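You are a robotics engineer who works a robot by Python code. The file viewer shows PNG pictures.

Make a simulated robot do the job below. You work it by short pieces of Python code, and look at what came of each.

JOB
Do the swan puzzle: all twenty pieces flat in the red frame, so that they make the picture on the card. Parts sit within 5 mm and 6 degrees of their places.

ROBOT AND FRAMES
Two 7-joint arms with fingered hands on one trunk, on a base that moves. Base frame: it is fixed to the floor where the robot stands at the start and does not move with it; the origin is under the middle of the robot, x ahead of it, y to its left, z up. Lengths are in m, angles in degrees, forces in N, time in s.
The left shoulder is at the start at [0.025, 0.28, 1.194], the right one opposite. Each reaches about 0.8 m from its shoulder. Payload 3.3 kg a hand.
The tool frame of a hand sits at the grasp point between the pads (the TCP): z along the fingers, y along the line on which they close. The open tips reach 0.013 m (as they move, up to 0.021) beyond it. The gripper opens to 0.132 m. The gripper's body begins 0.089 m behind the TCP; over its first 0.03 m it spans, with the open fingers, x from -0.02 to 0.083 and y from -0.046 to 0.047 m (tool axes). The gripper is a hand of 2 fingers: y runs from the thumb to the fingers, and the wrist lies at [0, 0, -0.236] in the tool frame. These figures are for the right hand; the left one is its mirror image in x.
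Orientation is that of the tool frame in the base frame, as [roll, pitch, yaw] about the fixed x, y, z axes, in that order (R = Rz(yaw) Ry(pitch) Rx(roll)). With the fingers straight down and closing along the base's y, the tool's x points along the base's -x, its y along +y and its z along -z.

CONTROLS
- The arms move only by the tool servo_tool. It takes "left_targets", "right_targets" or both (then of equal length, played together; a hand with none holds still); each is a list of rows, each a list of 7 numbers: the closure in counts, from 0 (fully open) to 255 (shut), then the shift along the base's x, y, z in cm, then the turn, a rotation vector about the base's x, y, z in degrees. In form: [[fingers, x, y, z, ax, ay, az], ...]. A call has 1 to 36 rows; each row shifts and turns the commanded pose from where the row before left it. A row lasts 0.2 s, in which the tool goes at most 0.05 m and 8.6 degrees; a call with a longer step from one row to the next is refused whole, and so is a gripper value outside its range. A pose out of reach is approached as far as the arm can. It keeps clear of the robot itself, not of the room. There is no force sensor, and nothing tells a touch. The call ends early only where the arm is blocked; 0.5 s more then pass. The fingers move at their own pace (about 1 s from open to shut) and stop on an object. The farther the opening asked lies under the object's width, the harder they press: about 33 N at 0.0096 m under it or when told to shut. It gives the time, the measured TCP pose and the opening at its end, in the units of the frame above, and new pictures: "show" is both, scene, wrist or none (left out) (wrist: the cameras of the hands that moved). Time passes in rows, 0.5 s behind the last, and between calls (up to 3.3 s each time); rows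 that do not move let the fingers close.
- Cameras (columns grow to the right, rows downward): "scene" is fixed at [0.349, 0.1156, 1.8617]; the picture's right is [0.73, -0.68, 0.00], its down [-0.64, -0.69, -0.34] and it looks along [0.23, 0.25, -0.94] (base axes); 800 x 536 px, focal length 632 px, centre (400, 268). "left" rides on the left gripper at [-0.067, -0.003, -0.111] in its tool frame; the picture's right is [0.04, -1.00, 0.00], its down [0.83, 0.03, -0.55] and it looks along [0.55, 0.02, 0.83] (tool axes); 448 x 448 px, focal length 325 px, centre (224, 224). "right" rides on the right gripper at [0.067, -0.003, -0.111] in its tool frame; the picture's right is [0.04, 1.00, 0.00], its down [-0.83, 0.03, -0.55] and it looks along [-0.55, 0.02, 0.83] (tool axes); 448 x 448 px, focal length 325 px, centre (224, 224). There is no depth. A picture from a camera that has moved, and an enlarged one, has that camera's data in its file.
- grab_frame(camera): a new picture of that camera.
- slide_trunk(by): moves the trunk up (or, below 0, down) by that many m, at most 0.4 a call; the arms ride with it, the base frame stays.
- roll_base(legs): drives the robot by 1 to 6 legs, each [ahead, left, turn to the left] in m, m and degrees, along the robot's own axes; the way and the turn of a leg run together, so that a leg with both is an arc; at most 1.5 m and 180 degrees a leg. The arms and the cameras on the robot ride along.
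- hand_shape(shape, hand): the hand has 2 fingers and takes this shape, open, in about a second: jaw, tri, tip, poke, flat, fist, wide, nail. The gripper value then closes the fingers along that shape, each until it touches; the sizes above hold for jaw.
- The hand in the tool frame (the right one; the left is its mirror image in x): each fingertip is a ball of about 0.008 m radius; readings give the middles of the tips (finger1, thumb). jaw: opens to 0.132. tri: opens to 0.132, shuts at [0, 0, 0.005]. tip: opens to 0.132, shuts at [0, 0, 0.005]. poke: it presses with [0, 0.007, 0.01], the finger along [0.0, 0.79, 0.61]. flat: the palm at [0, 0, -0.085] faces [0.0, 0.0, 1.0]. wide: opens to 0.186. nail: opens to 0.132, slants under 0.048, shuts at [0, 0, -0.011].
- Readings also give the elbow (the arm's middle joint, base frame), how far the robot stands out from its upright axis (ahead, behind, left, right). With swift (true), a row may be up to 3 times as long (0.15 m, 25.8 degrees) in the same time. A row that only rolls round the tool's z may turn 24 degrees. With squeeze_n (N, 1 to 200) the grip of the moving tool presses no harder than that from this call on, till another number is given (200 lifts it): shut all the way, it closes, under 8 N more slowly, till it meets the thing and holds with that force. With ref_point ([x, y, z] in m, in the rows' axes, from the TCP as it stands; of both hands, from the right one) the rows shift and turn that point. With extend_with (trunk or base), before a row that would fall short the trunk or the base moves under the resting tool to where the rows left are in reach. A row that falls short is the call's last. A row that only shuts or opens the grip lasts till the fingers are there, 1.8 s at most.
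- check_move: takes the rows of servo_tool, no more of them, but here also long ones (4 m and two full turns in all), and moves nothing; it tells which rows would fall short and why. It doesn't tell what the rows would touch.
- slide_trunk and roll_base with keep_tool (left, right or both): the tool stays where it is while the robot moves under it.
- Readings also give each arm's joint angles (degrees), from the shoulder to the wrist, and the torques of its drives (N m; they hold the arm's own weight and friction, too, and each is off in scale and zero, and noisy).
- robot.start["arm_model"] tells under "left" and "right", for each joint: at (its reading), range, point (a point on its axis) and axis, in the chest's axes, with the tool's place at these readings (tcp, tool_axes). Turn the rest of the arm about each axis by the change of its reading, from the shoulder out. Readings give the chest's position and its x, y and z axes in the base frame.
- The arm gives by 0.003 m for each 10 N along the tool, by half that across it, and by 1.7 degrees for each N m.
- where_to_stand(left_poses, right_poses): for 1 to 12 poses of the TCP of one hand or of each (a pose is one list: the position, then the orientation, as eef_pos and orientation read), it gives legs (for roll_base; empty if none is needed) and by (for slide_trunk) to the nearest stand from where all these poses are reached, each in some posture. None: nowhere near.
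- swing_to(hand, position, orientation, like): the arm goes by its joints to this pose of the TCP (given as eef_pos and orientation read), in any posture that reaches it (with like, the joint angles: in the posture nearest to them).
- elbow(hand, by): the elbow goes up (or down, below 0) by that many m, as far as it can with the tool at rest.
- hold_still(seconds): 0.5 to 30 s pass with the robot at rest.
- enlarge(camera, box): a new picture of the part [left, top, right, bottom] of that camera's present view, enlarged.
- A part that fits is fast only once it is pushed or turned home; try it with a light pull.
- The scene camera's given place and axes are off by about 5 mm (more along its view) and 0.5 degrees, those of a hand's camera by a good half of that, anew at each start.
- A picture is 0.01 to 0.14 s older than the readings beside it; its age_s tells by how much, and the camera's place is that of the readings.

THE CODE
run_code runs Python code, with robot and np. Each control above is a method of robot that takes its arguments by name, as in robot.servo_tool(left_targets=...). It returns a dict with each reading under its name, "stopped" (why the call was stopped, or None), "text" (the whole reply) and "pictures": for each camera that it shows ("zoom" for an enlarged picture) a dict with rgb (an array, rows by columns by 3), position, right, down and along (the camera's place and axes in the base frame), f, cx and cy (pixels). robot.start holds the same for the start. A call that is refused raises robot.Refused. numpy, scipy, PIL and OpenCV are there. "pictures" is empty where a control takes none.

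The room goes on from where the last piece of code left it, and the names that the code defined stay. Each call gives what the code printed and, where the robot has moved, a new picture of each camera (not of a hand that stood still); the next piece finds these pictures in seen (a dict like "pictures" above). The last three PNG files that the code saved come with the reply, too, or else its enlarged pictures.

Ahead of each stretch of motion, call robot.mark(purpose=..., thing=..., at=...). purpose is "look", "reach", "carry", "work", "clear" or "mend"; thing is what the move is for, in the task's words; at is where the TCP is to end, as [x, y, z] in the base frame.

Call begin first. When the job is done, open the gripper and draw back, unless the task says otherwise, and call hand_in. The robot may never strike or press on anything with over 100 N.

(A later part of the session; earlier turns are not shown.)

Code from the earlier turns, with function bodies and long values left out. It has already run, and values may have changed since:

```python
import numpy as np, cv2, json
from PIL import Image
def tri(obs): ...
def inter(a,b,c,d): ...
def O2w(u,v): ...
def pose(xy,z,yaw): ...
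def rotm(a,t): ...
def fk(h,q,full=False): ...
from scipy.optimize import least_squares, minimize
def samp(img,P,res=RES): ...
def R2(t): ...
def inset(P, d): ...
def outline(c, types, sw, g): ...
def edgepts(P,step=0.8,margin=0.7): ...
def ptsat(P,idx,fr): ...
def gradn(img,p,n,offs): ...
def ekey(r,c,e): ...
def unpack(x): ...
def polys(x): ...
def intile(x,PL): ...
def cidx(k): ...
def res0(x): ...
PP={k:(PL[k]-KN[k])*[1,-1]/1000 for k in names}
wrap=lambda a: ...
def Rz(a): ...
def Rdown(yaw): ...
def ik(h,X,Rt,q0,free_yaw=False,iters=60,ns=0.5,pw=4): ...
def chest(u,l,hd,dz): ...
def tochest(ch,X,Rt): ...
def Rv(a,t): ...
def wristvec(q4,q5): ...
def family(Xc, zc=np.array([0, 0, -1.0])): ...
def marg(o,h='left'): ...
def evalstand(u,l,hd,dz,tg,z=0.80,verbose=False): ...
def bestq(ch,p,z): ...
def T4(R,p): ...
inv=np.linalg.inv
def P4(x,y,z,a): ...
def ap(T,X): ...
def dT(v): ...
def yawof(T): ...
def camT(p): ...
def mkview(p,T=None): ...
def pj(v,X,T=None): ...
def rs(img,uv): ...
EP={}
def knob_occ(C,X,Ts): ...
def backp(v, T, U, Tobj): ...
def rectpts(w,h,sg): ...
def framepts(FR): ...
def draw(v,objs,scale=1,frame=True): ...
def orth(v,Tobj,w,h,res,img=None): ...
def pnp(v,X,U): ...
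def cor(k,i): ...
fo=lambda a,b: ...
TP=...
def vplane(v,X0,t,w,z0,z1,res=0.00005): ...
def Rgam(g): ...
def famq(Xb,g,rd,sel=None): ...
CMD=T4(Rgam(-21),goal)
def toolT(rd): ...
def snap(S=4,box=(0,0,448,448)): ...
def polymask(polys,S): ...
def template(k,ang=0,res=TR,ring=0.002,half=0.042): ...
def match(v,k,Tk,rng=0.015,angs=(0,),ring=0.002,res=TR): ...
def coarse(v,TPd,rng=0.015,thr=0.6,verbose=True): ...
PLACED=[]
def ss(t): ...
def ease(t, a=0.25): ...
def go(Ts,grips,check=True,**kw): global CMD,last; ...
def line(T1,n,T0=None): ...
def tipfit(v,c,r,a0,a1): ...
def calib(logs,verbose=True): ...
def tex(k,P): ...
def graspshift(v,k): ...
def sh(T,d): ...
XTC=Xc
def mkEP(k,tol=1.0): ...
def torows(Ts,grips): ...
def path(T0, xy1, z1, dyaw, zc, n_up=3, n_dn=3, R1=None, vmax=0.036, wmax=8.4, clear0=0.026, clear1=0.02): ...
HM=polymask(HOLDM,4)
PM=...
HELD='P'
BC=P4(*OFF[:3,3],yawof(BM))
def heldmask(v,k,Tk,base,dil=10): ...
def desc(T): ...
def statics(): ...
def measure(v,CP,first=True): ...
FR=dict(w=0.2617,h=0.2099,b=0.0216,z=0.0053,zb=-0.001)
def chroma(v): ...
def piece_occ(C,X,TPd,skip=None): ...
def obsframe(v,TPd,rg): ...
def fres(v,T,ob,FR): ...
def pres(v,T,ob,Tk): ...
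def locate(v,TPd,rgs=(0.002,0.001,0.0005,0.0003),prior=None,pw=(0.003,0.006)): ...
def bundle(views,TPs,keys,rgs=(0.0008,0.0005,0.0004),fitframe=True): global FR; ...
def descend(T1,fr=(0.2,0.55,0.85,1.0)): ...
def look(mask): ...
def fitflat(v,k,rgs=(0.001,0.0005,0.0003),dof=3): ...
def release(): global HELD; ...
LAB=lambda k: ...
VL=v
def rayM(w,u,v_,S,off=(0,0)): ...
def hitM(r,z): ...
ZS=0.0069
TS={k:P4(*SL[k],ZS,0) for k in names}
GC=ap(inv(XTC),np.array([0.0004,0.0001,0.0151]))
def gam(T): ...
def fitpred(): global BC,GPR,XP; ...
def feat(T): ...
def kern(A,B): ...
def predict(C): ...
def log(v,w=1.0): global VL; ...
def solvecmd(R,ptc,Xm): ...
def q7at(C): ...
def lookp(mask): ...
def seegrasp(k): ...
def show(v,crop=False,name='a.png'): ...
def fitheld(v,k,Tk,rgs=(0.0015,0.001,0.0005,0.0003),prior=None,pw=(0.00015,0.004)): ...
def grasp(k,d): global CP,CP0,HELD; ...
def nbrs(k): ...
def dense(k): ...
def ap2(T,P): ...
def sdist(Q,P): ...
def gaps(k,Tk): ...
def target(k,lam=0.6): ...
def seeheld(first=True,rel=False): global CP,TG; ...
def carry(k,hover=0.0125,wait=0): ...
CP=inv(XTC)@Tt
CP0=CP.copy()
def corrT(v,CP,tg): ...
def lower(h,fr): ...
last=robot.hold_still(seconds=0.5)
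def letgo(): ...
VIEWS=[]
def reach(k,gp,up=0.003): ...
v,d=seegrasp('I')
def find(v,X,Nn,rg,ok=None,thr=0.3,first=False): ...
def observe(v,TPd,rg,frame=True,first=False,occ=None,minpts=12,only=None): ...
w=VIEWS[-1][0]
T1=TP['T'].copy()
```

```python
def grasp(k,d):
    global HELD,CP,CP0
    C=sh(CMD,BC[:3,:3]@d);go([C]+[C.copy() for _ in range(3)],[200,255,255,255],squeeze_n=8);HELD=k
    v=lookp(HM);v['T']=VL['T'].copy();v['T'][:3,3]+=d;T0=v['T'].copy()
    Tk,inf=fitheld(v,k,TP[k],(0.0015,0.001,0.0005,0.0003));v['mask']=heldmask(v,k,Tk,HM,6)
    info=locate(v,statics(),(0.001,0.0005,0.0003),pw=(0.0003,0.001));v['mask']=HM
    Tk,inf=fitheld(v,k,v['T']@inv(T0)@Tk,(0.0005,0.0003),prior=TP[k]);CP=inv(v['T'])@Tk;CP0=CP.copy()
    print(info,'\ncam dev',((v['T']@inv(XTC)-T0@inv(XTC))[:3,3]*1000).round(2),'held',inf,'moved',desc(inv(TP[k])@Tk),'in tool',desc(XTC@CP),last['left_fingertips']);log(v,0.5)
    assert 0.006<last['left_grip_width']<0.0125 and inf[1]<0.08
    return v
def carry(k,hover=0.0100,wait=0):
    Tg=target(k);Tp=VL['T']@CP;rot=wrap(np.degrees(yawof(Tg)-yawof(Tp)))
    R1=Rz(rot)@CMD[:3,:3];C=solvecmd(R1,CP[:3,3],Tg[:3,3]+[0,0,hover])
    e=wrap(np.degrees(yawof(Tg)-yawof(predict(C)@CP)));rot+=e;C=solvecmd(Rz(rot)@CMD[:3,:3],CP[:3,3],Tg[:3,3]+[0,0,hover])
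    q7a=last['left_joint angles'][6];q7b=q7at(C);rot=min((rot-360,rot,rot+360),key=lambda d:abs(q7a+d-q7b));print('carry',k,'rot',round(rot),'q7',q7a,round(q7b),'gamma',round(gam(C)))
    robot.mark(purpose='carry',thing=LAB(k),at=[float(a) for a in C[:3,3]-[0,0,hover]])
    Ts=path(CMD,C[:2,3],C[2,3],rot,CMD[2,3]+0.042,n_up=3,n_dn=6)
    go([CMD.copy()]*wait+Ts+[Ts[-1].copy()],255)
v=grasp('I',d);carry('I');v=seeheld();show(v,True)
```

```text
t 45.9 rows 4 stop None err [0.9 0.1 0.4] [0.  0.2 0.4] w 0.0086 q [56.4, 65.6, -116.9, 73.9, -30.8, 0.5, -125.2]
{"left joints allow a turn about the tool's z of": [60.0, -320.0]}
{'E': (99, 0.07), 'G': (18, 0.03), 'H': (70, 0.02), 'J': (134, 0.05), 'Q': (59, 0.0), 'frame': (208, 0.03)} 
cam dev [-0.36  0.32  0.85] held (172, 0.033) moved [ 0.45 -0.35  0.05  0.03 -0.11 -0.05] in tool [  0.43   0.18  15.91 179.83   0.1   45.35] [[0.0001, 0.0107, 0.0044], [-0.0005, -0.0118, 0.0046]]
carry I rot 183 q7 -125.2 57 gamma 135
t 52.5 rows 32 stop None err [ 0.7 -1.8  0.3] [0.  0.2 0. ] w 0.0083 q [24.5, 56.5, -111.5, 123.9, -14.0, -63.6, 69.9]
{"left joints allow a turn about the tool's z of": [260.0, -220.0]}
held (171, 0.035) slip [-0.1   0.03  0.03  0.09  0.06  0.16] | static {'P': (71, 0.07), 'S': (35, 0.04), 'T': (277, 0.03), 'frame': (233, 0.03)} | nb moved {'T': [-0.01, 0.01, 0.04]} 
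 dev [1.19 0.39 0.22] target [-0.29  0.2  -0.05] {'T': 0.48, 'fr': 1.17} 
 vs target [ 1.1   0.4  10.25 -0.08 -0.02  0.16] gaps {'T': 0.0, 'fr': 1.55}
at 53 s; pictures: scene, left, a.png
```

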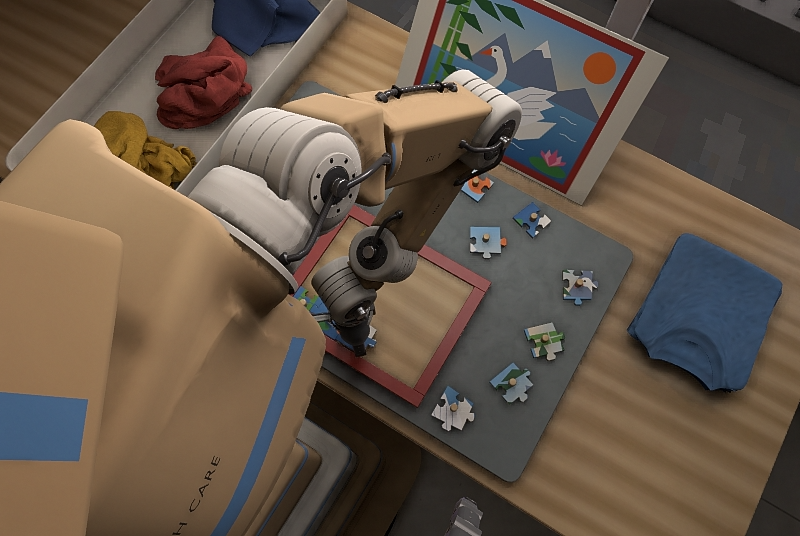

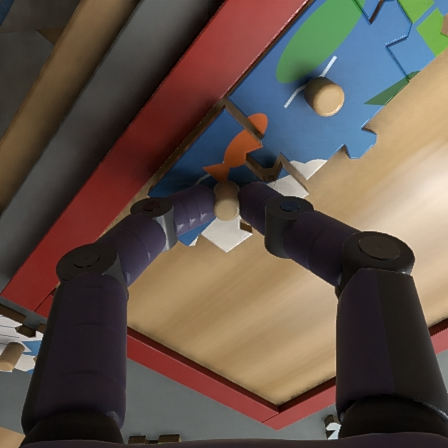

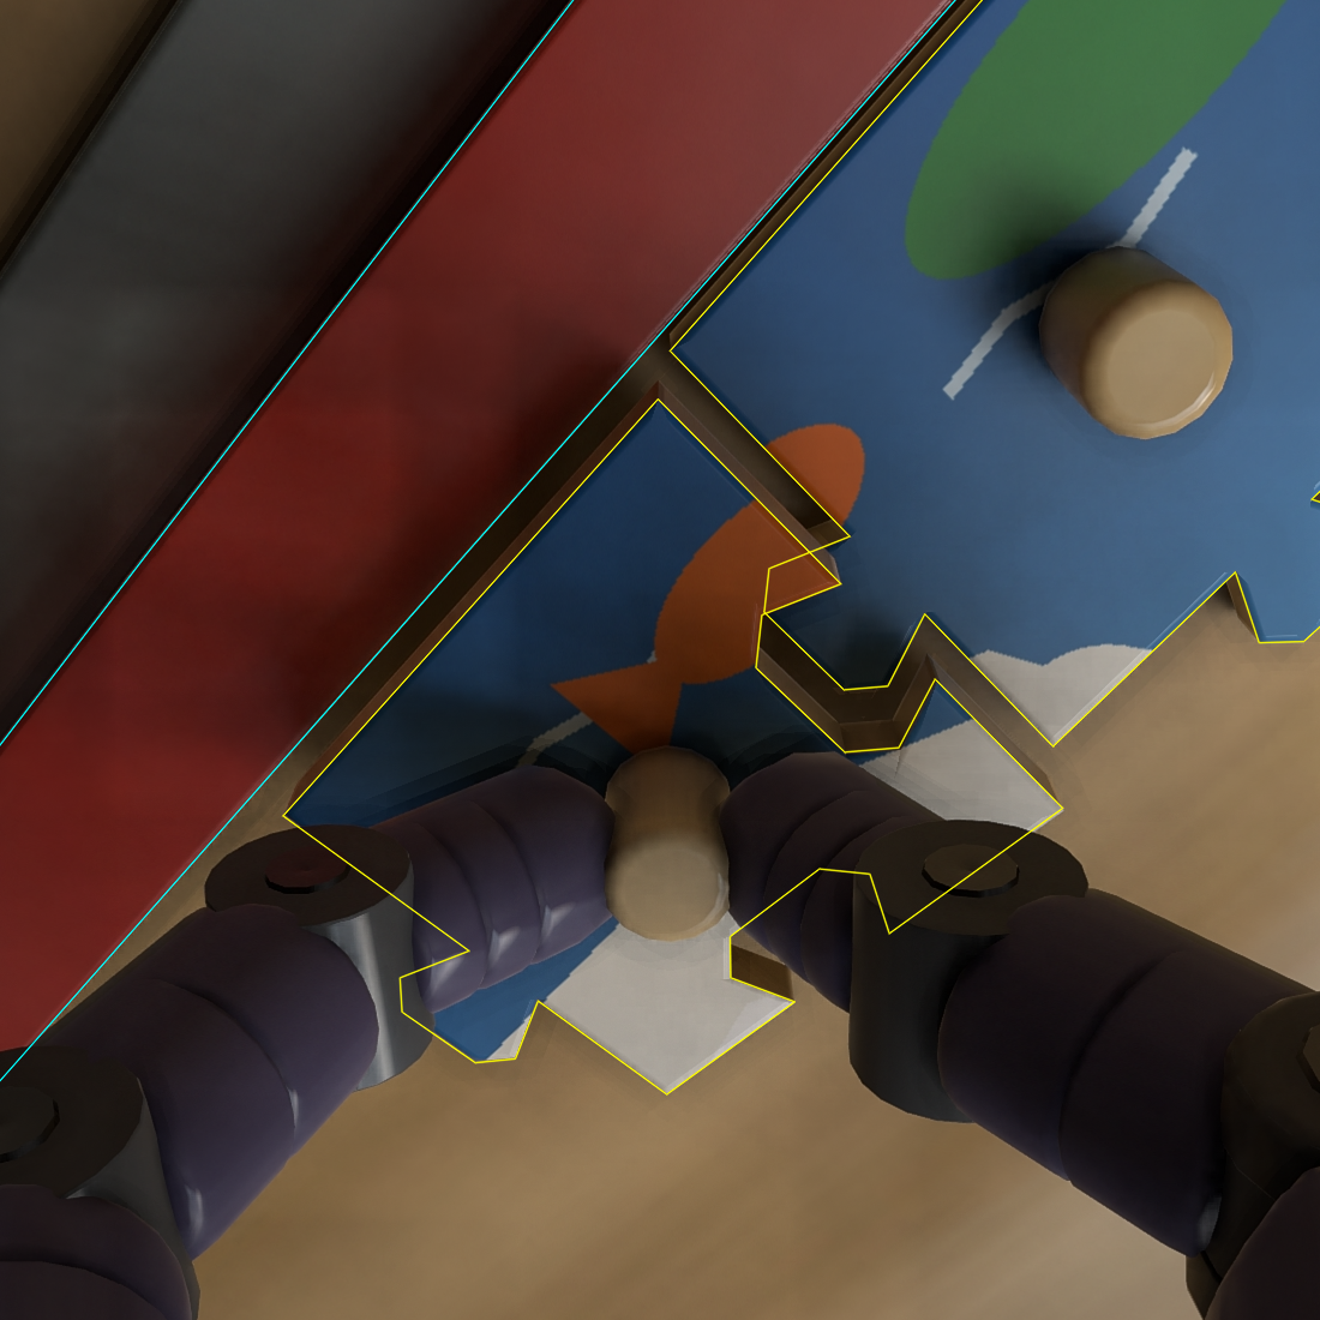

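```python
def offs():
    e=desc(inv(TG)@VL['T']@CP);return np.hypot(e[0],e[1]),e
def insert():
    o,e=offs()
    lower(0.0081,(0.7,1.0));v=seeheld(False,True);o,e=offs()
    if o>0.6 or abs(e[5])>0.6:
        lower(0.0078,(1.0,1.0));v=seeheld(False,True);o,e=offs()
    assert o<0.6 and 7.2<e[2]<9 and max(abs(e[3]),abs(e[4]))<1.2
    lower(0.0,(0.04,0.3,0.7,1.0));v=seeheld(False,True);o,e=offs()
    show(v,True,'b.png')
    assert e[2]<1.0 and max(abs(e[3]),abs(e[4]))<1.2,'not down'
    return v
def letgo():
    k=release();v=lookp(PM);v['T']=VL['T']@inv(VL['cmd']@XTC)@CMD@XTC
    info=locate(v,{a:T for a,T in TP.items() if a!=k},(0.0015,0.0008,0.0004,0.0003),pw=(0.0015,0.003))
    T0=TP[k].copy();fitflat(v,k,(0.001,0.0007,0.0005,0.0003));T1=TP[k].copy();f6=fitflat(v,k,(0.0003,),dof=6);T6=TP[k];TP[k]=T1
    nb={}
    for n in nbrs(k):
        if n in v['obs'] and len(v['obs'][n][2])>110:
            Tn=TP[n].copy();fitflat(v,n,(0.0005,0.0003));nb[n]=desc(inv(Tn)@TP[n])[[0,1,5]].tolist()
    print('released',k,info,f6,'\n shift',desc(inv(T0)@T1)[[0,1,5]],'6dof vs slot',desc(inv(TS[k])@T6),'flat',desc(inv(TS[k])@T1)[[0,1,5]],gaps(k,T1),'nb',nb)
    VIEWS.append((v,list(PLACED)));globals()['VL']=v;show(v,True,'b.png')
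    e=desc(inv(TS[k])@T6);assert abs(e[2])<1.0 and max(abs(e[3]),abs(e[4]))<1.5 and f6[1]<0.1,'not flat?'
    return v
v=insert();v=letgo()
```

```text
lower [-0.68  0.95 -2.15]
t 53.2 rows 2 stop None err [ 1.4 -0.4  0.1] [0.1 0.2 0.2] w 0.0083 q [24.3, 56.3, -111.9, 123.4, -12.7, -63.5, 69.0]
{"left joints allow a turn about the tool's z of": [260.0, -220.0]}
held (171, 0.033) slip [-0.    0.    0.    0.01 -0.    0.01] | static {'P': (76, 0.03), 'S': (34, 0.04), 'T': (220, 0.03), 'frame': (224, 0.04)} | nb moved {'T': [-0.01, 0.01, -0.01]} 
 dev [-0.24  0.28 -0.14] target [-0.3   0.21 -0.06] {'T': 0.48, 'fr': 1.17} 
 vs target [-0.23  0.28  7.96 -0.04 -0.04  0.17] gaps {'T': 0.48, 'fr': 1.42}
lower [-0.2  -0.29 -7.96]
t 54.3 rows 4 stop None err [ 1.6 -0.7  0.6] [0.  0.2 0.4] w 0.0083 q [23.8, 55.5, -112.2, 121.3, -10.9, -62.4, 67.7]
{"left joints allow a turn about the tool's z of": [260.0, -220.0]}
held (172, 0.032) slip [ 0.15  0.01  0.08  0.06 -0.2   0.03] | static {'P': (49, 0.13), 'S': (32, 0.02), 'T': (203, 0.03), 'frame': (188, 0.03)} | nb moved {'T': [-0.02, 0.01, 0.11]} 
 dev [-0.33  0.35 -0.38] target [-0.32  0.25 -0.03] {'T': 0.43, 'fr': 1.23} 
 vs target [-0.16  0.32 -0.3  -0.   -0.21  0.14] gaps {'T': 0.52, 'fr': 1.52}
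t 56.5 rows 5 stop None err [ 2.2 -1.2  1.1] [0.  0.2 0.4] w 0.0279 q [24.7, 58.8, -109.2, 129.3, -20.1, -66.4, 74.0]
{"left joints allow a turn about the tool's z of": [270.0, -110.0]}
released I {'H': (69, 0.02), 'P': (70, 0.07), 'Q': (129, 0.02), 'S': (27, 0.09), 'T': (283, 0.03), 'frame': (300, 0.05)} (260, 0.022) 
 shift [-0.21  0.    0.08] 6dof vs slot [-0.75  0.51  0.25 -0.02  0.19  0.21] flat [-0.69  0.58  0.19] {'T': 0.35, 'fr': 1.48} nb {'T': [-0.0, 0.0, 0.0]}
at 56 s; pictures: scene, left, b.png
```

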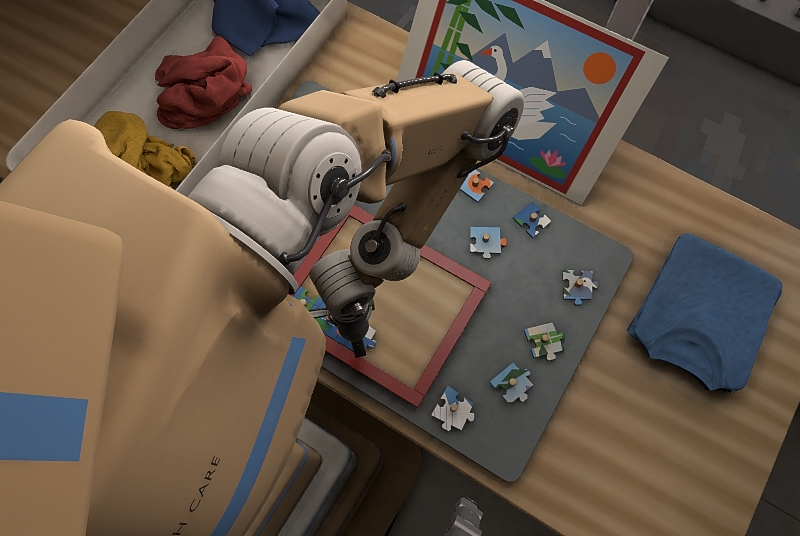

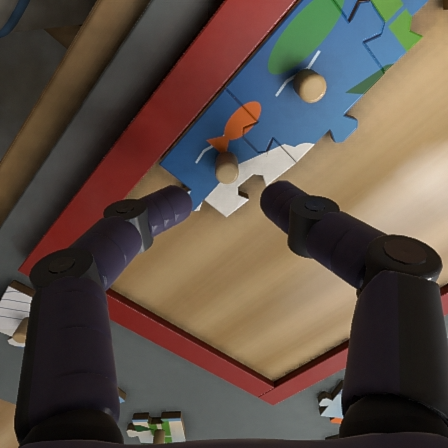

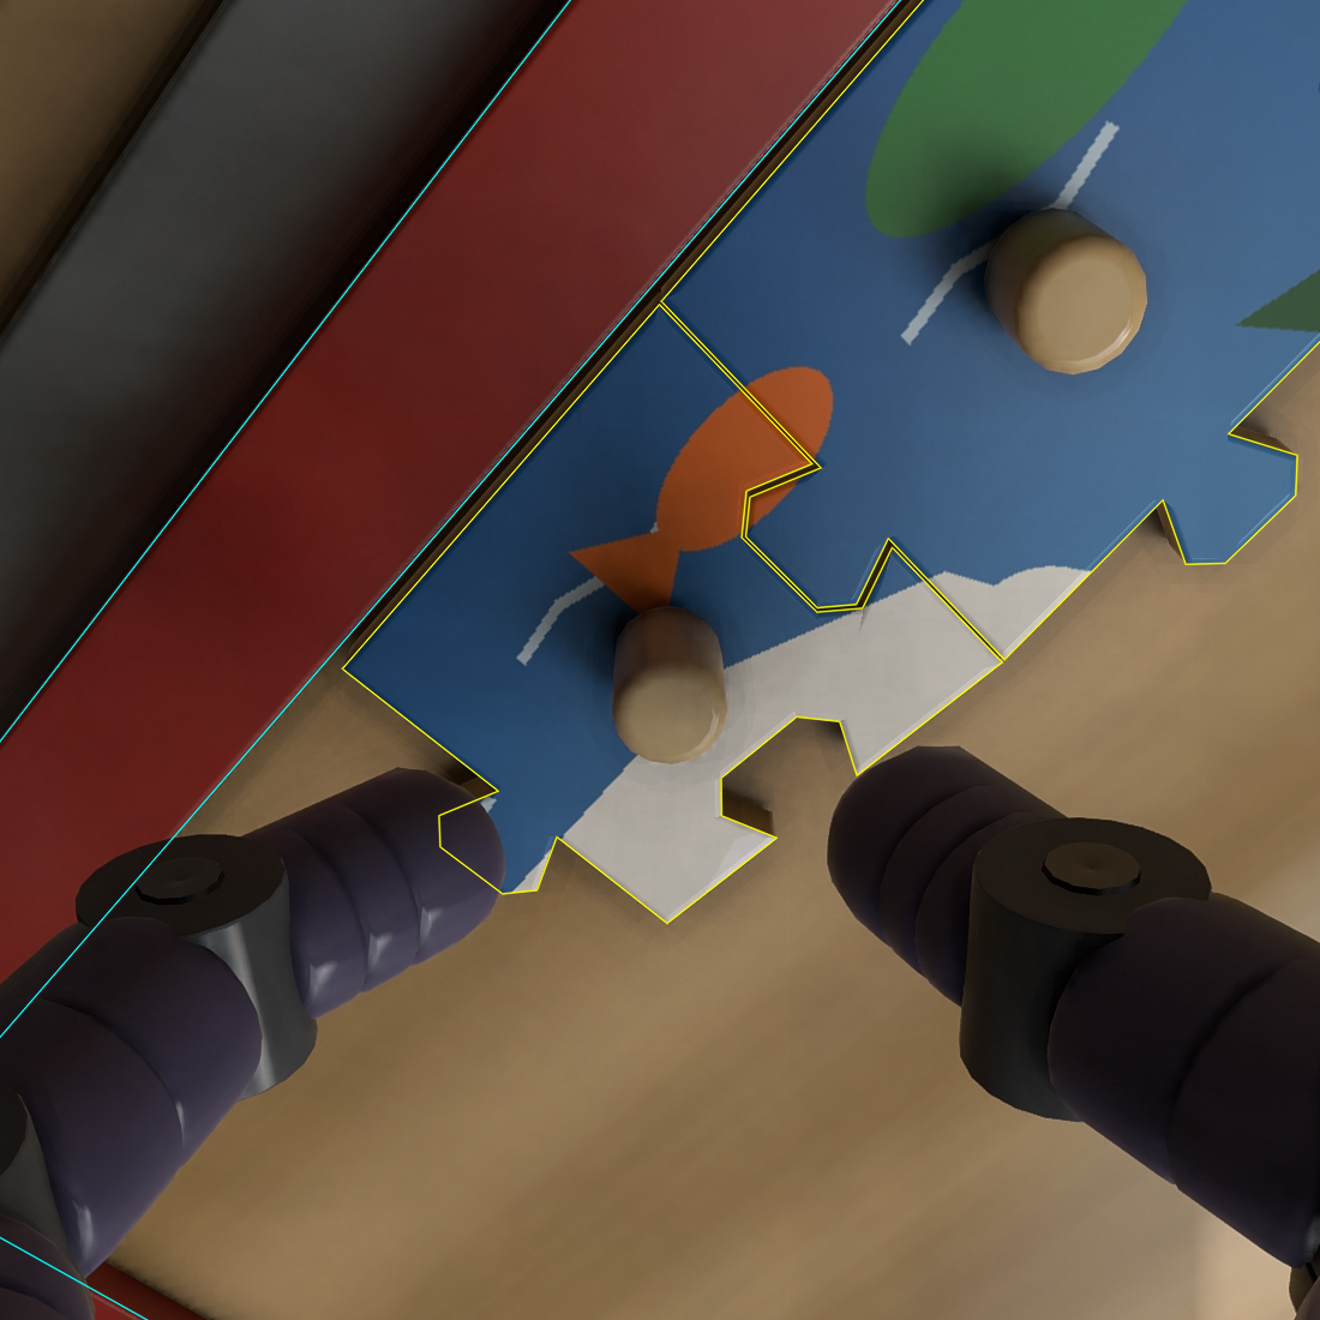

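```python
def insert():
    global TG
    lower(0.0081,(0.7,1.0));v=seeheld(False,True);o,e=offs()
    if o>0.6 or abs(e[5])>0.7:
        lower(0.0078,(1.0,1.0));v=seeheld(False,True);o,e=offs()
    assert o<0.6 and 7.2<e[2]<9 and max(abs(e[3]),abs(e[4]))<1.2
    lower(0.004,(0.08,0.55,1.0));v=seeheld(False,True);o,e=offs();show(v,True,'b.png')
    assert e[2]<4.9 and max(abs(e[3]),abs(e[4]))<1.2,'not in'
    TG=target(HELD,1.4);lower(0.0001,(0.55,1.0));v=seeheld(False,True);o,e=offs();show(v,True,'b.png')
    assert e[2]<1.0 and max(abs(e[3]),abs(e[4]))<1.2,'not down'
    return v
def fetch(k,gplace=135):
    rot=wrap(-np.degrees(yawof(TP[k])));reach(k,(gplace-rot)%360);v,d=seegrasp(k);show(v,False,'c.png')
    assert np.hypot(d[0],d[1])<0.005 and -0.006<d[2]<0.001
    v=grasp(k,d);carry(k);v=seeheld();show(v,True);return v
v=fetch('E')
```

```text
reach E dyaw -110 q7 74.0 -73
t 60.9 rows 21 stop None err [ 1.8 -0.9 -0.6] [0.  0.3 0.2] w 0.028 q [46.5, 69.7, -112.7, 57.0, -25.9, 16.1, -63.7]
{"left joints allow a turn about the tool's z of": [120.0, -360.0]}
match [0.7673 0.0018 0.0003 0.     0.6302] {'E': (177, 0.03), 'H': (97, 0.03), 'J': (83, 0.03), 'Q': (138, 0.02), 'frame': (12, 0.07)} (178, 0.03) piece moved [0.   0.   0.   0.   0.   0.14] 
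err vs pred [ 0.48  1.88 -0.47] to go [-0.42 -1.87 -2.53]
t 62.7 rows 4 stop None err [ 1.5 -0.5 -1.7] [0.1 0.2 0.2] w 0.0081 q [46.2, 69.5, -112.5, 57.2, -25.6, 15.7, -63.4]
{"left joints allow a turn about the tool's z of": [120.0, -360.0]}
{'H': (103, 0.03), 'J': (53, 0.03), 'Q': (130, 0.02)} 
cam dev [ 0.01 -0.21  0.4 ] held (174, 0.028) moved [ 0.69 -0.51  0.11  0.16 -0.11 -0.16] in tool [   0.33    0.87   15.39 -179.75   -0.19   45.08] [[0.0001, 0.0129, 0.005], [-0.0001, -0.0107, 0.0037]]
carry E rot 110 q7 -63.4 50 gamma 135
t 67.6 rows 24 stop None err [ 1.2 -1.   2.2] [ 0.2 -0.1 -0. ] w 0.0081 q [34.8, 53.1, -107.7, 122.1, -39.9, -57.5, 91.6]
{"left joints allow a turn about the tool's z of": [280.0, -90.0]}
held (174, 0.045) slip [-0.11 -0.01  0.02  0.05  0.08  0.08] | static {'I': (264, 0.03), 'Q': (87, 0.03), 'R': (43, 0.02), 'S': (48, 0.08), 'T': (96, 0.03), 'frame': (286, 0.04)} | nb moved {'I': [-0.02, 0.0, -0.03]} 
 dev [0.47 0.85 0.26] target [-0.57  0.36 -0.13] {'I': 0.34, 'fr': 1.29} 
 vs target [ 0.36  0.85 10.28  0.37  0.42  0.14] gaps {'I': -0.03, 'fr': 2.19}
at 68 s; pictures: scene, left, c.png, a.png
```

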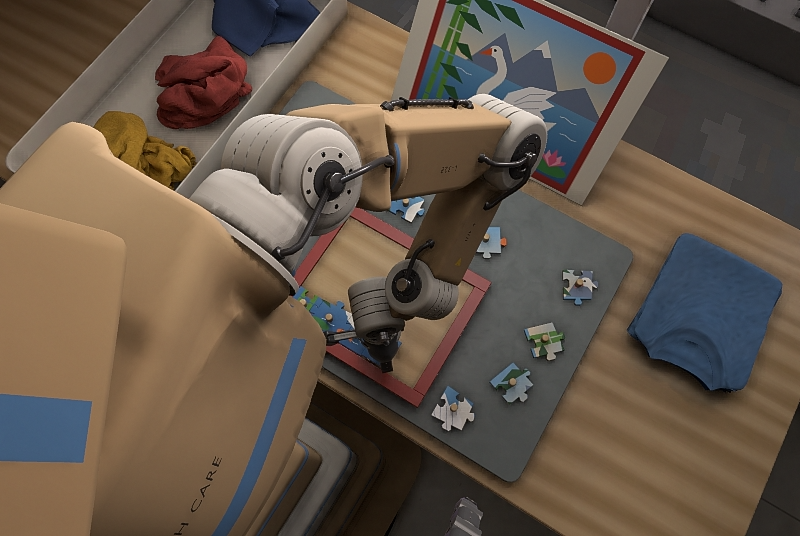

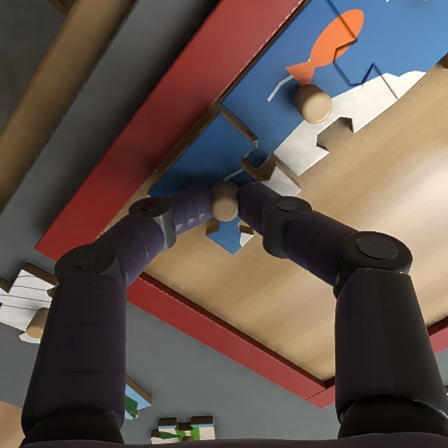

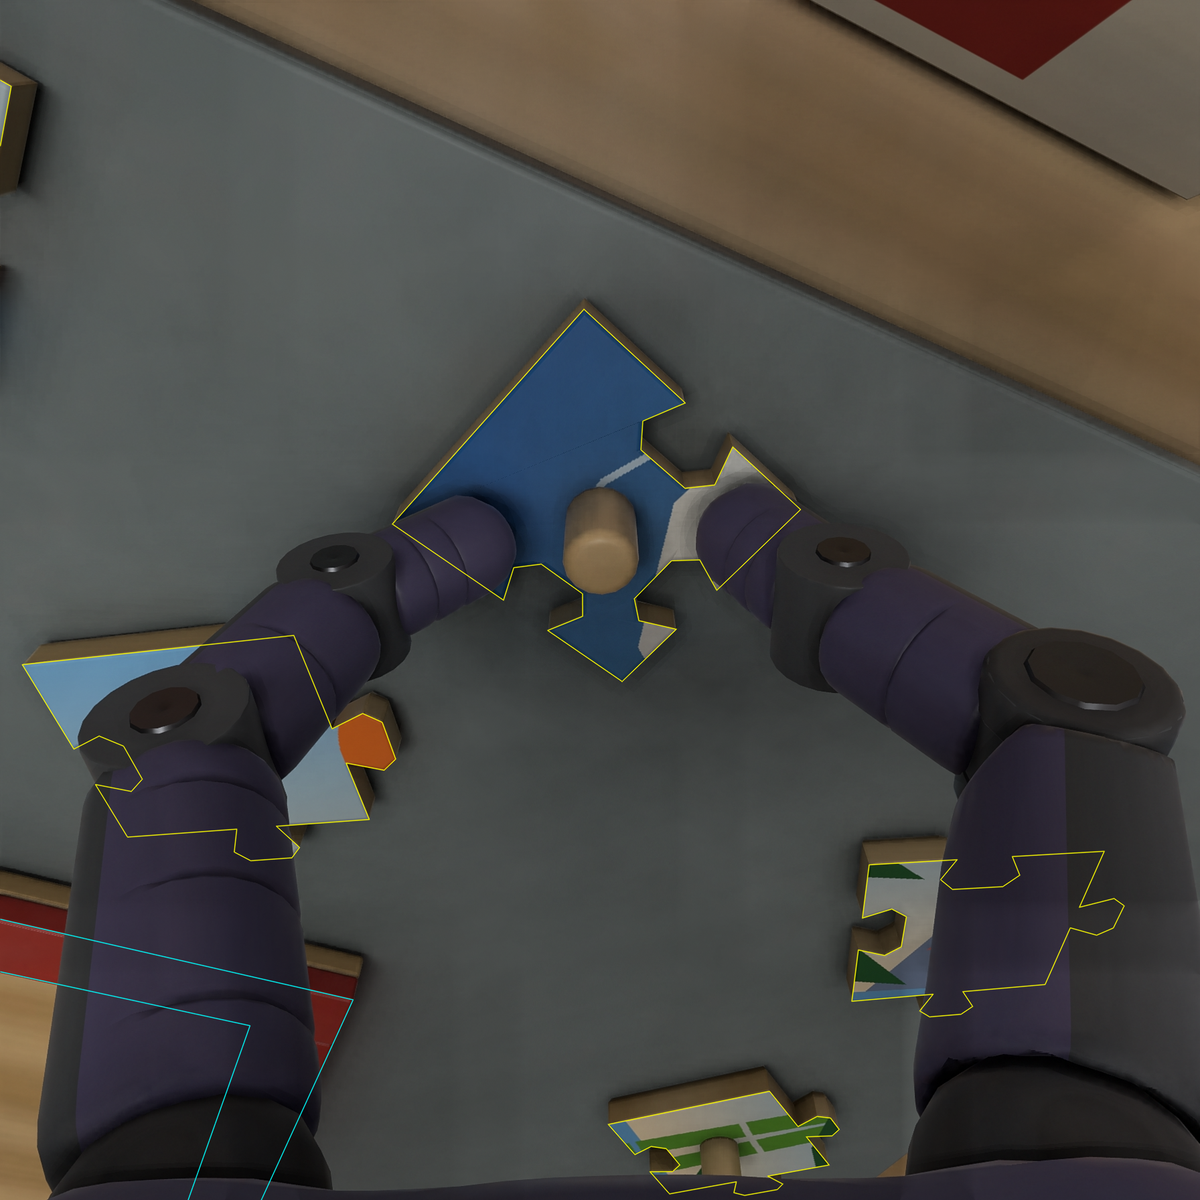

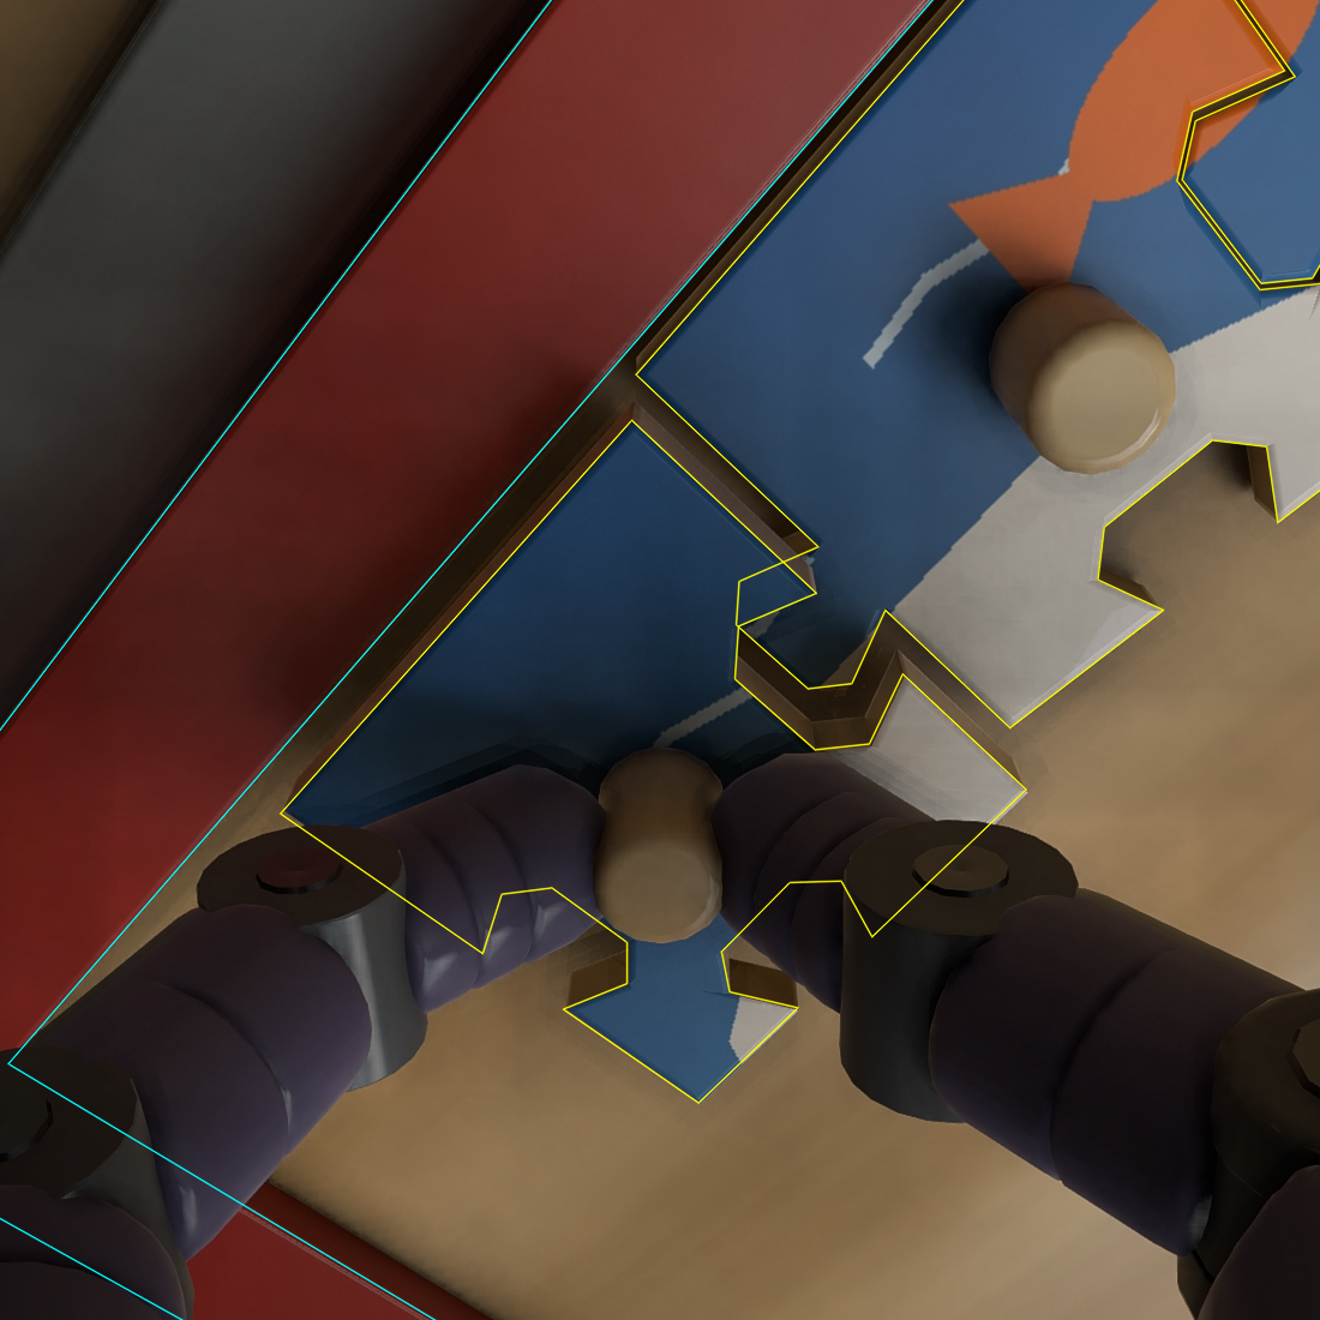

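```python
GC=ap(inv(XTC),np.array([0.0003,-0.0006,0.0149]))
def insert(lam2=1.6):
    global TG
    lower(0.0081,(0.7,1.0));v=seeheld(False,True);o,e=offs()
    if o>0.6 or abs(e[5])>0.7:
        lower(0.0078,(1.0,1.0));v=seeheld(False,True);o,e=offs()
    assert o<0.6 and 7.2<e[2]<9 and max(abs(e[3]),abs(e[4]))<1.2
    lower(0.004,(0.08,0.55,1.0));v=seeheld(False,True);o,e=offs();show(v,True,'b.png')
    assert e[2]<4.9 and max(abs(e[3]),abs(e[4]))<1.2,'not in'
    TG=target(HELD,lam2);ey=float(np.clip(((XTC@CP)[1,3]-0.0001)*0.7,-0.0006,0.0006));TG=sh(TG,(v['T']@inv(XTC))[:3,1]*[1,1,0]*ey)
    print('final aim',desc(inv(TS[HELD])@TG)[[0,1,5]],'ey',round(ey*1000,2))
    lower(0.0001,(0.55,1.0));v=seeheld(False,True);o,e=offs();show(v,True,'b.png')
    assert e[2]<1.0 and max(abs(e[3]),abs(e[4]))<1.2,'not down'
    return v
v=insert();v=letgo();print({k:desc(inv(TS[k])@TP[k])[[0,1,5]].tolist() for k in PLACED})
```

```text
lower [-0.93  0.08 -2.18]
t 68.2 rows 2 stop None err [ 1.6 -0.5  0.9] [ 0.2 -0.1  0.1] w 0.0081 q [34.5, 52.8, -107.8, 121.6, -39.2, -57.6, 91.2]
{"left joints allow a turn about the tool's z of": [280.0, -90.0]}
held (174, 0.043) slip [-0.   -0.01 -0.   -0.   -0.   -0.01] | static {'I': (209, 0.0), 'Q': (54, 0.03), 'R': (42, 0.02), 'S': (45, 0.08), 'T': (97, 0.03), 'frame': (284, 0.04)} | nb moved {'I': [-0.02, 0.0, -0.03]} 
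 dev [-0.27 -0.14 -0.02] target [-0.58  0.35 -0.14] {'I': 0.35, 'fr': 1.27} 
 vs target [-0.23 -0.16  8.08  0.37  0.42  0.17] gaps {'I': 0.24, 'fr': 1.16}
lower [ 0.21 -0.22 -4.08]
t 69.4 rows 3 stop None err [ 2.4 -0.2  1.2] [ 0.2 -0.1  0.3] w 0.0081 q [34.0, 52.7, -108.1, 120.6, -37.3, -57.3, 89.4]
{"left joints allow a turn about the tool's z of": [280.0, -240.0]}
held (174, 0.037) slip [-0.01 -0.    0.    0.   -0.01 -0.02] | static {'I': (202, 0.04), 'R': (38, 0.02), 'S': (40, 0.06), 'T': (95, 0.04), 'frame': (258, 0.03)} | nb moved {'I': [-0.03, -0.02, -0.15]} 
 dev [-0.62 -0.05 -0.3 ] target [-0.6   0.29 -0.17] {'I': 0.41, 'fr': 1.2} 
 vs target [-0.58 -0.01  3.71  0.34  0.43  0.16] gaps {'I': 0.18, 'fr': 1.26}
final aim [ 0.07 -0.26 -0.07] ey 0.49
lower [-0.18 -1.39 -3.61]
t 70.1 rows 2 stop None err [ 1.8 -1.1 -0.3] [ 0.2 -0.1  0.5] w 0.0082 q [33.9, 52.4, -108.0, 119.5, -36.6, -56.7, 88.6]
{"left joints allow a turn about the tool's z of": [280.0, -240.0]}
held (175, 0.03) slip [ 0.04 -0.03  0.06  0.09 -0.09  0.14] | static {'I': (204, 0.06), 'R': (39, 0.02), 'S': (39, 0.07), 'T': (87, 0.03), 'frame': (257, 0.03)} | nb moved {'I': [0.02, -0.06, -0.25]} 
 dev [ 0.6   0.89 -0.12] target [-0.59  0.17 -0.2 ] {'I': 0.5, 'fr': 1.07} 
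 vs target [1.33 0.43 0.04 0.43 0.33 0.38] gaps {'I': -0.1, 'fr': 1.5}
t 72.3 rows 5 stop None err [ 3.3 -1.5  0.6] [ 0.1 -0.   0.4] w 0.0293 q [36.6, 53.6, -105.7, 127.3, -50.3, -58.7, 101.2]
{"left joints allow a turn about the tool's z of": [280.0, -80.0]}
released E {'I': (274, 0.03), 'Q': (200, 0.03), 'R': (76, 0.02), 'S': (47, 0.1), 'T': (122, 0.03), 'frame': (268, 0.03)} (274, 0.02) 
 shift [-0.19 -0.27 -0.02] 6dof vs slot [ 0.59  0.31 -0.02  0.33  0.34  0.27] flat [0.55 0.32 0.16] {'I': 0.08, 'fr': 1.24} nb {'I': [0.03, -0.02, 0.05]}
{'P': [0.05, -0.22, -0.03], 'T': [-0.38, 0.34, 0.21], 'I': [-0.7, 0.49, -0.24], 'E': [0.55, 0.32, 0.16]}
at 72 s; pictures: scene, left, b.png
```

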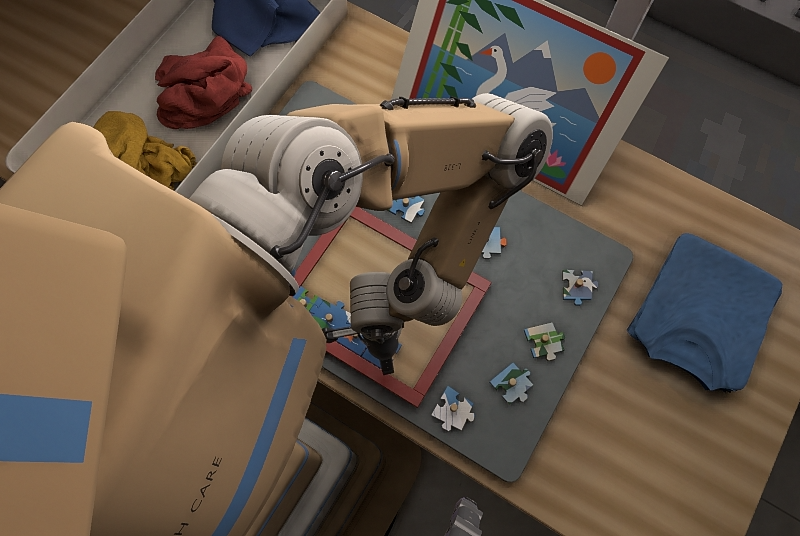

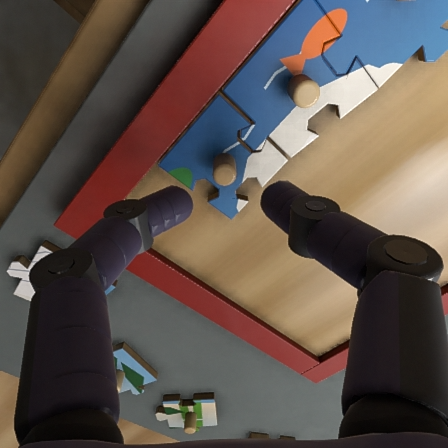

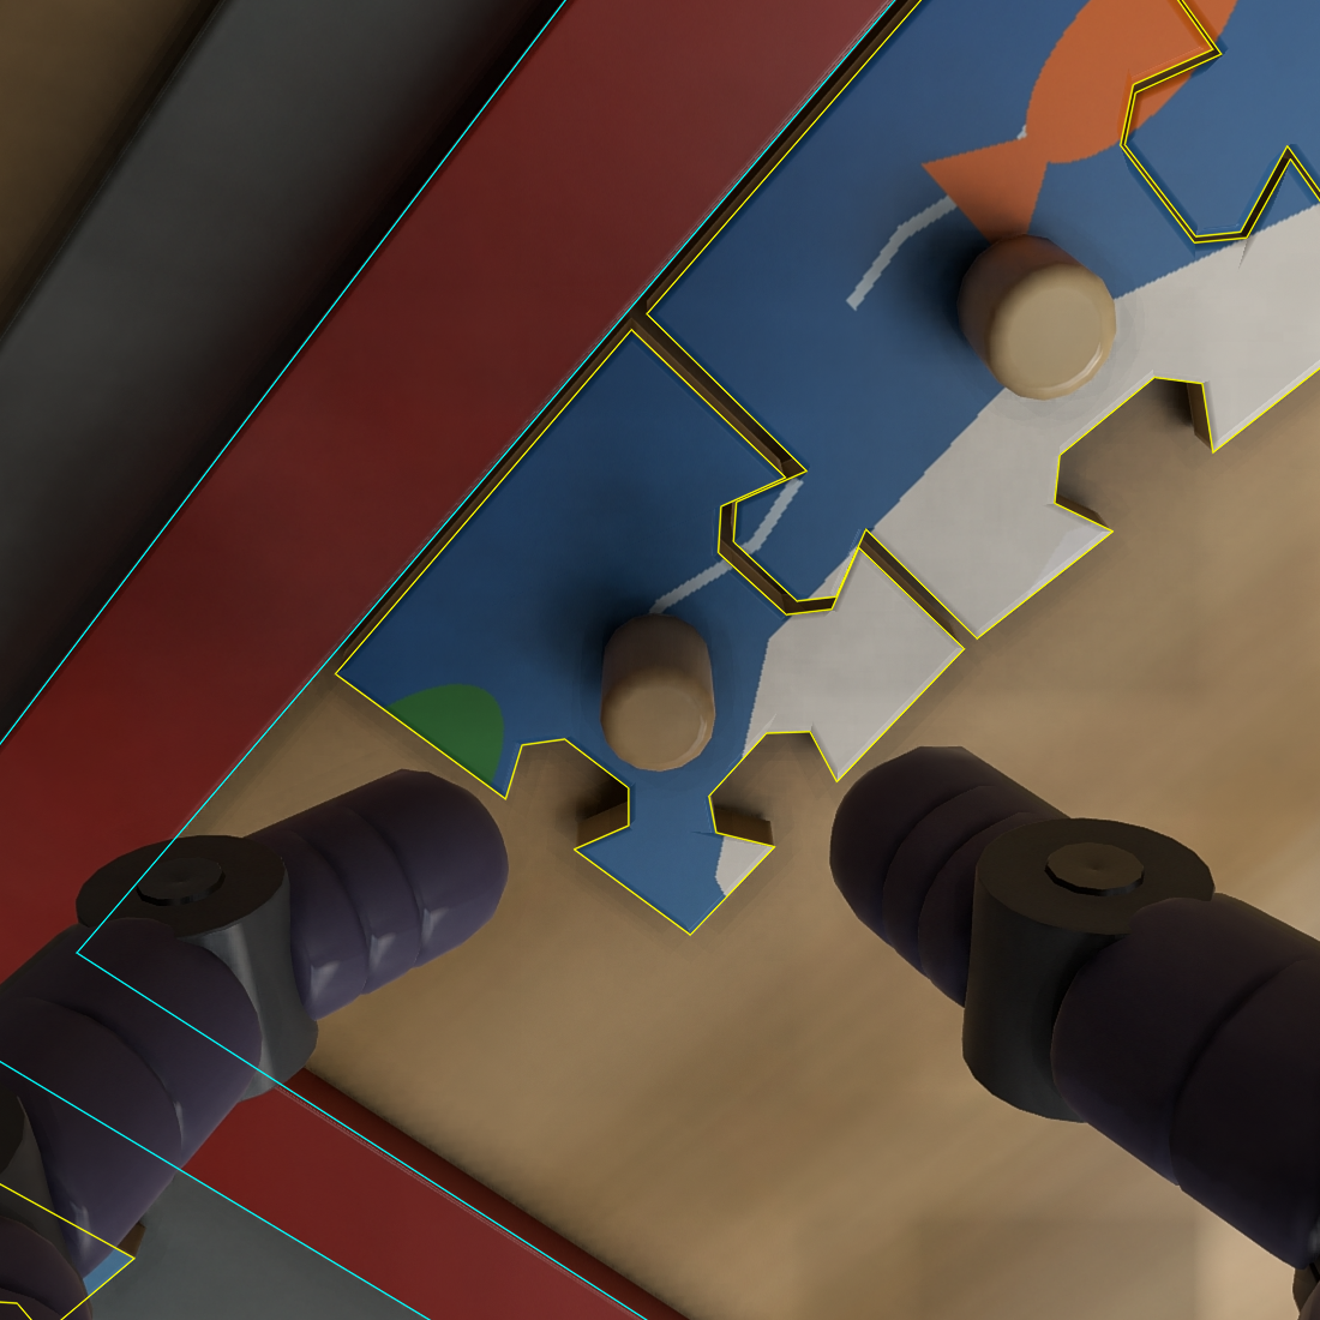

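```python
def target(k,lam=0.35):
    D=dense(k);Q0=ap2(TS[k],D);sel={n:sdist(Q0,ap2(TS[n],PP[n]))<0.0008 for n in nbrs(k)}
    def f(x):
        Q=ap2(TS[k]@P4(x[0]/1000,x[1]/1000,0,x[2]/25),D)
        g=[sdist(Q[m],ap2(TP[n],PP[n])) for n,m in sel.items() if m.any()]+[FR['w']/2-np.abs(Q[:,0]),FR['h']/2-np.abs(Q[:,1])]
        g=np.concatenate(g)*1000;return 0.1*np.log(np.exp(-g/0.1).sum()+np.exp(-0.7/0.1)*30)+lam**2*(x[0]**2+x[1]**2+2*x[2]**2)
    x=minimize(f,np.zeros(3),method='BFGS',options=dict(eps=1e-4)).x
    return TS[k]@P4(x[0]/1000,x[1]/1000,0,x[2]/25)
print(desc(inv(TS['N'])@target('N')),gaps('N',target('N')),desc(inv(TS['N'])@target('N',1.6)))
v=fetch('N',160)
```

```text
[0.48 0.3  0.   0.   0.   0.02] {'E': 0.53, 'fr': 0.6} [ 0.18  0.04  0.    0.    0.   -0.01]
reach N dyaw -158 q7 101.2 -148
t 78.4 rows 26 stop None err [ 1.5 -1.5 -0.1] [-0.  -0.1  0.3] w 0.0293 q [-41.6, 32.6, -105.9, 77.7, 66.2, -35.1, -144.2]
{"left joints allow a turn about the tool's z of": [40.0, -330.0]}
match [0.7712 0.0015 0.0006 0.     0.7332] {'M': (157, 0.03), 'N': (216, 0.03), 'O': (190, 0.03)} (216, 0.026) piece moved [0.02 0.01 0.   0.   0.   0.03] 
err vs pred [ 1.37  0.36 -0.54] to go [-1.41 -0.43 -2.46]
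t 80.1 rows 4 stop None err [ 2.3 -1.4  0.3] [-0.  -0.1  0.3] w 0.01 q [-41.5, 32.4, -105.8, 76.9, 65.6, -34.9, -143.6]
{"left joints allow a turn about the tool's z of": [50.0, -330.0]}
{'M': (158, 0.02), 'O': (186, 0.03)} 
cam dev [0.56 0.87 0.12] held (121, 0.029) moved [-0.72 -0.3  -0.01 -0.04  0.01  0.39] in tool [   0.79   -0.99   15.03 -179.9     0.03   69.7 ] [[-0.0006, 0.0123, 0.0044], [0.0, -0.0108, 0.004]]
carry N rot 183 q7 -143.6 116 gamma 160
t 87.2 rows 32 stop None err [ 3.1 -0.2  0.6] [-0.1  0.2 -0.1] w 0.007 q [5.6, 48.6, -54.9, 115.2, -66.1, -56.3, 105.6]
{"left joints allow a turn about the tool's z of": [310.0, -80.0]}
held (126, 0.029) slip [ 0.26 -0.33 -0.05 -0.12  0.03 -1.44] | static {'E': (192, 0.07), 'H': (56, 0.02), 'I': (124, 0.04), 'Q': (77, 0.0), 'R': (74, 0.03), 'S': (136, 0.03), 'frame': (224, 0.02)} | nb moved {'E': [0.03, -0.06, -0.03]} 
 dev [-0.3   1.19  0.21] target [0.49 0.24 0.02] {'E': 0.53, 'fr': 0.59} 
 vs target [-0.05  0.92 10.16 -0.26 -0.   -1.68] gaps {'E': -1.12, 'fr': -0.12}
at 87 s; pictures: scene, left, c.png, a.png
```

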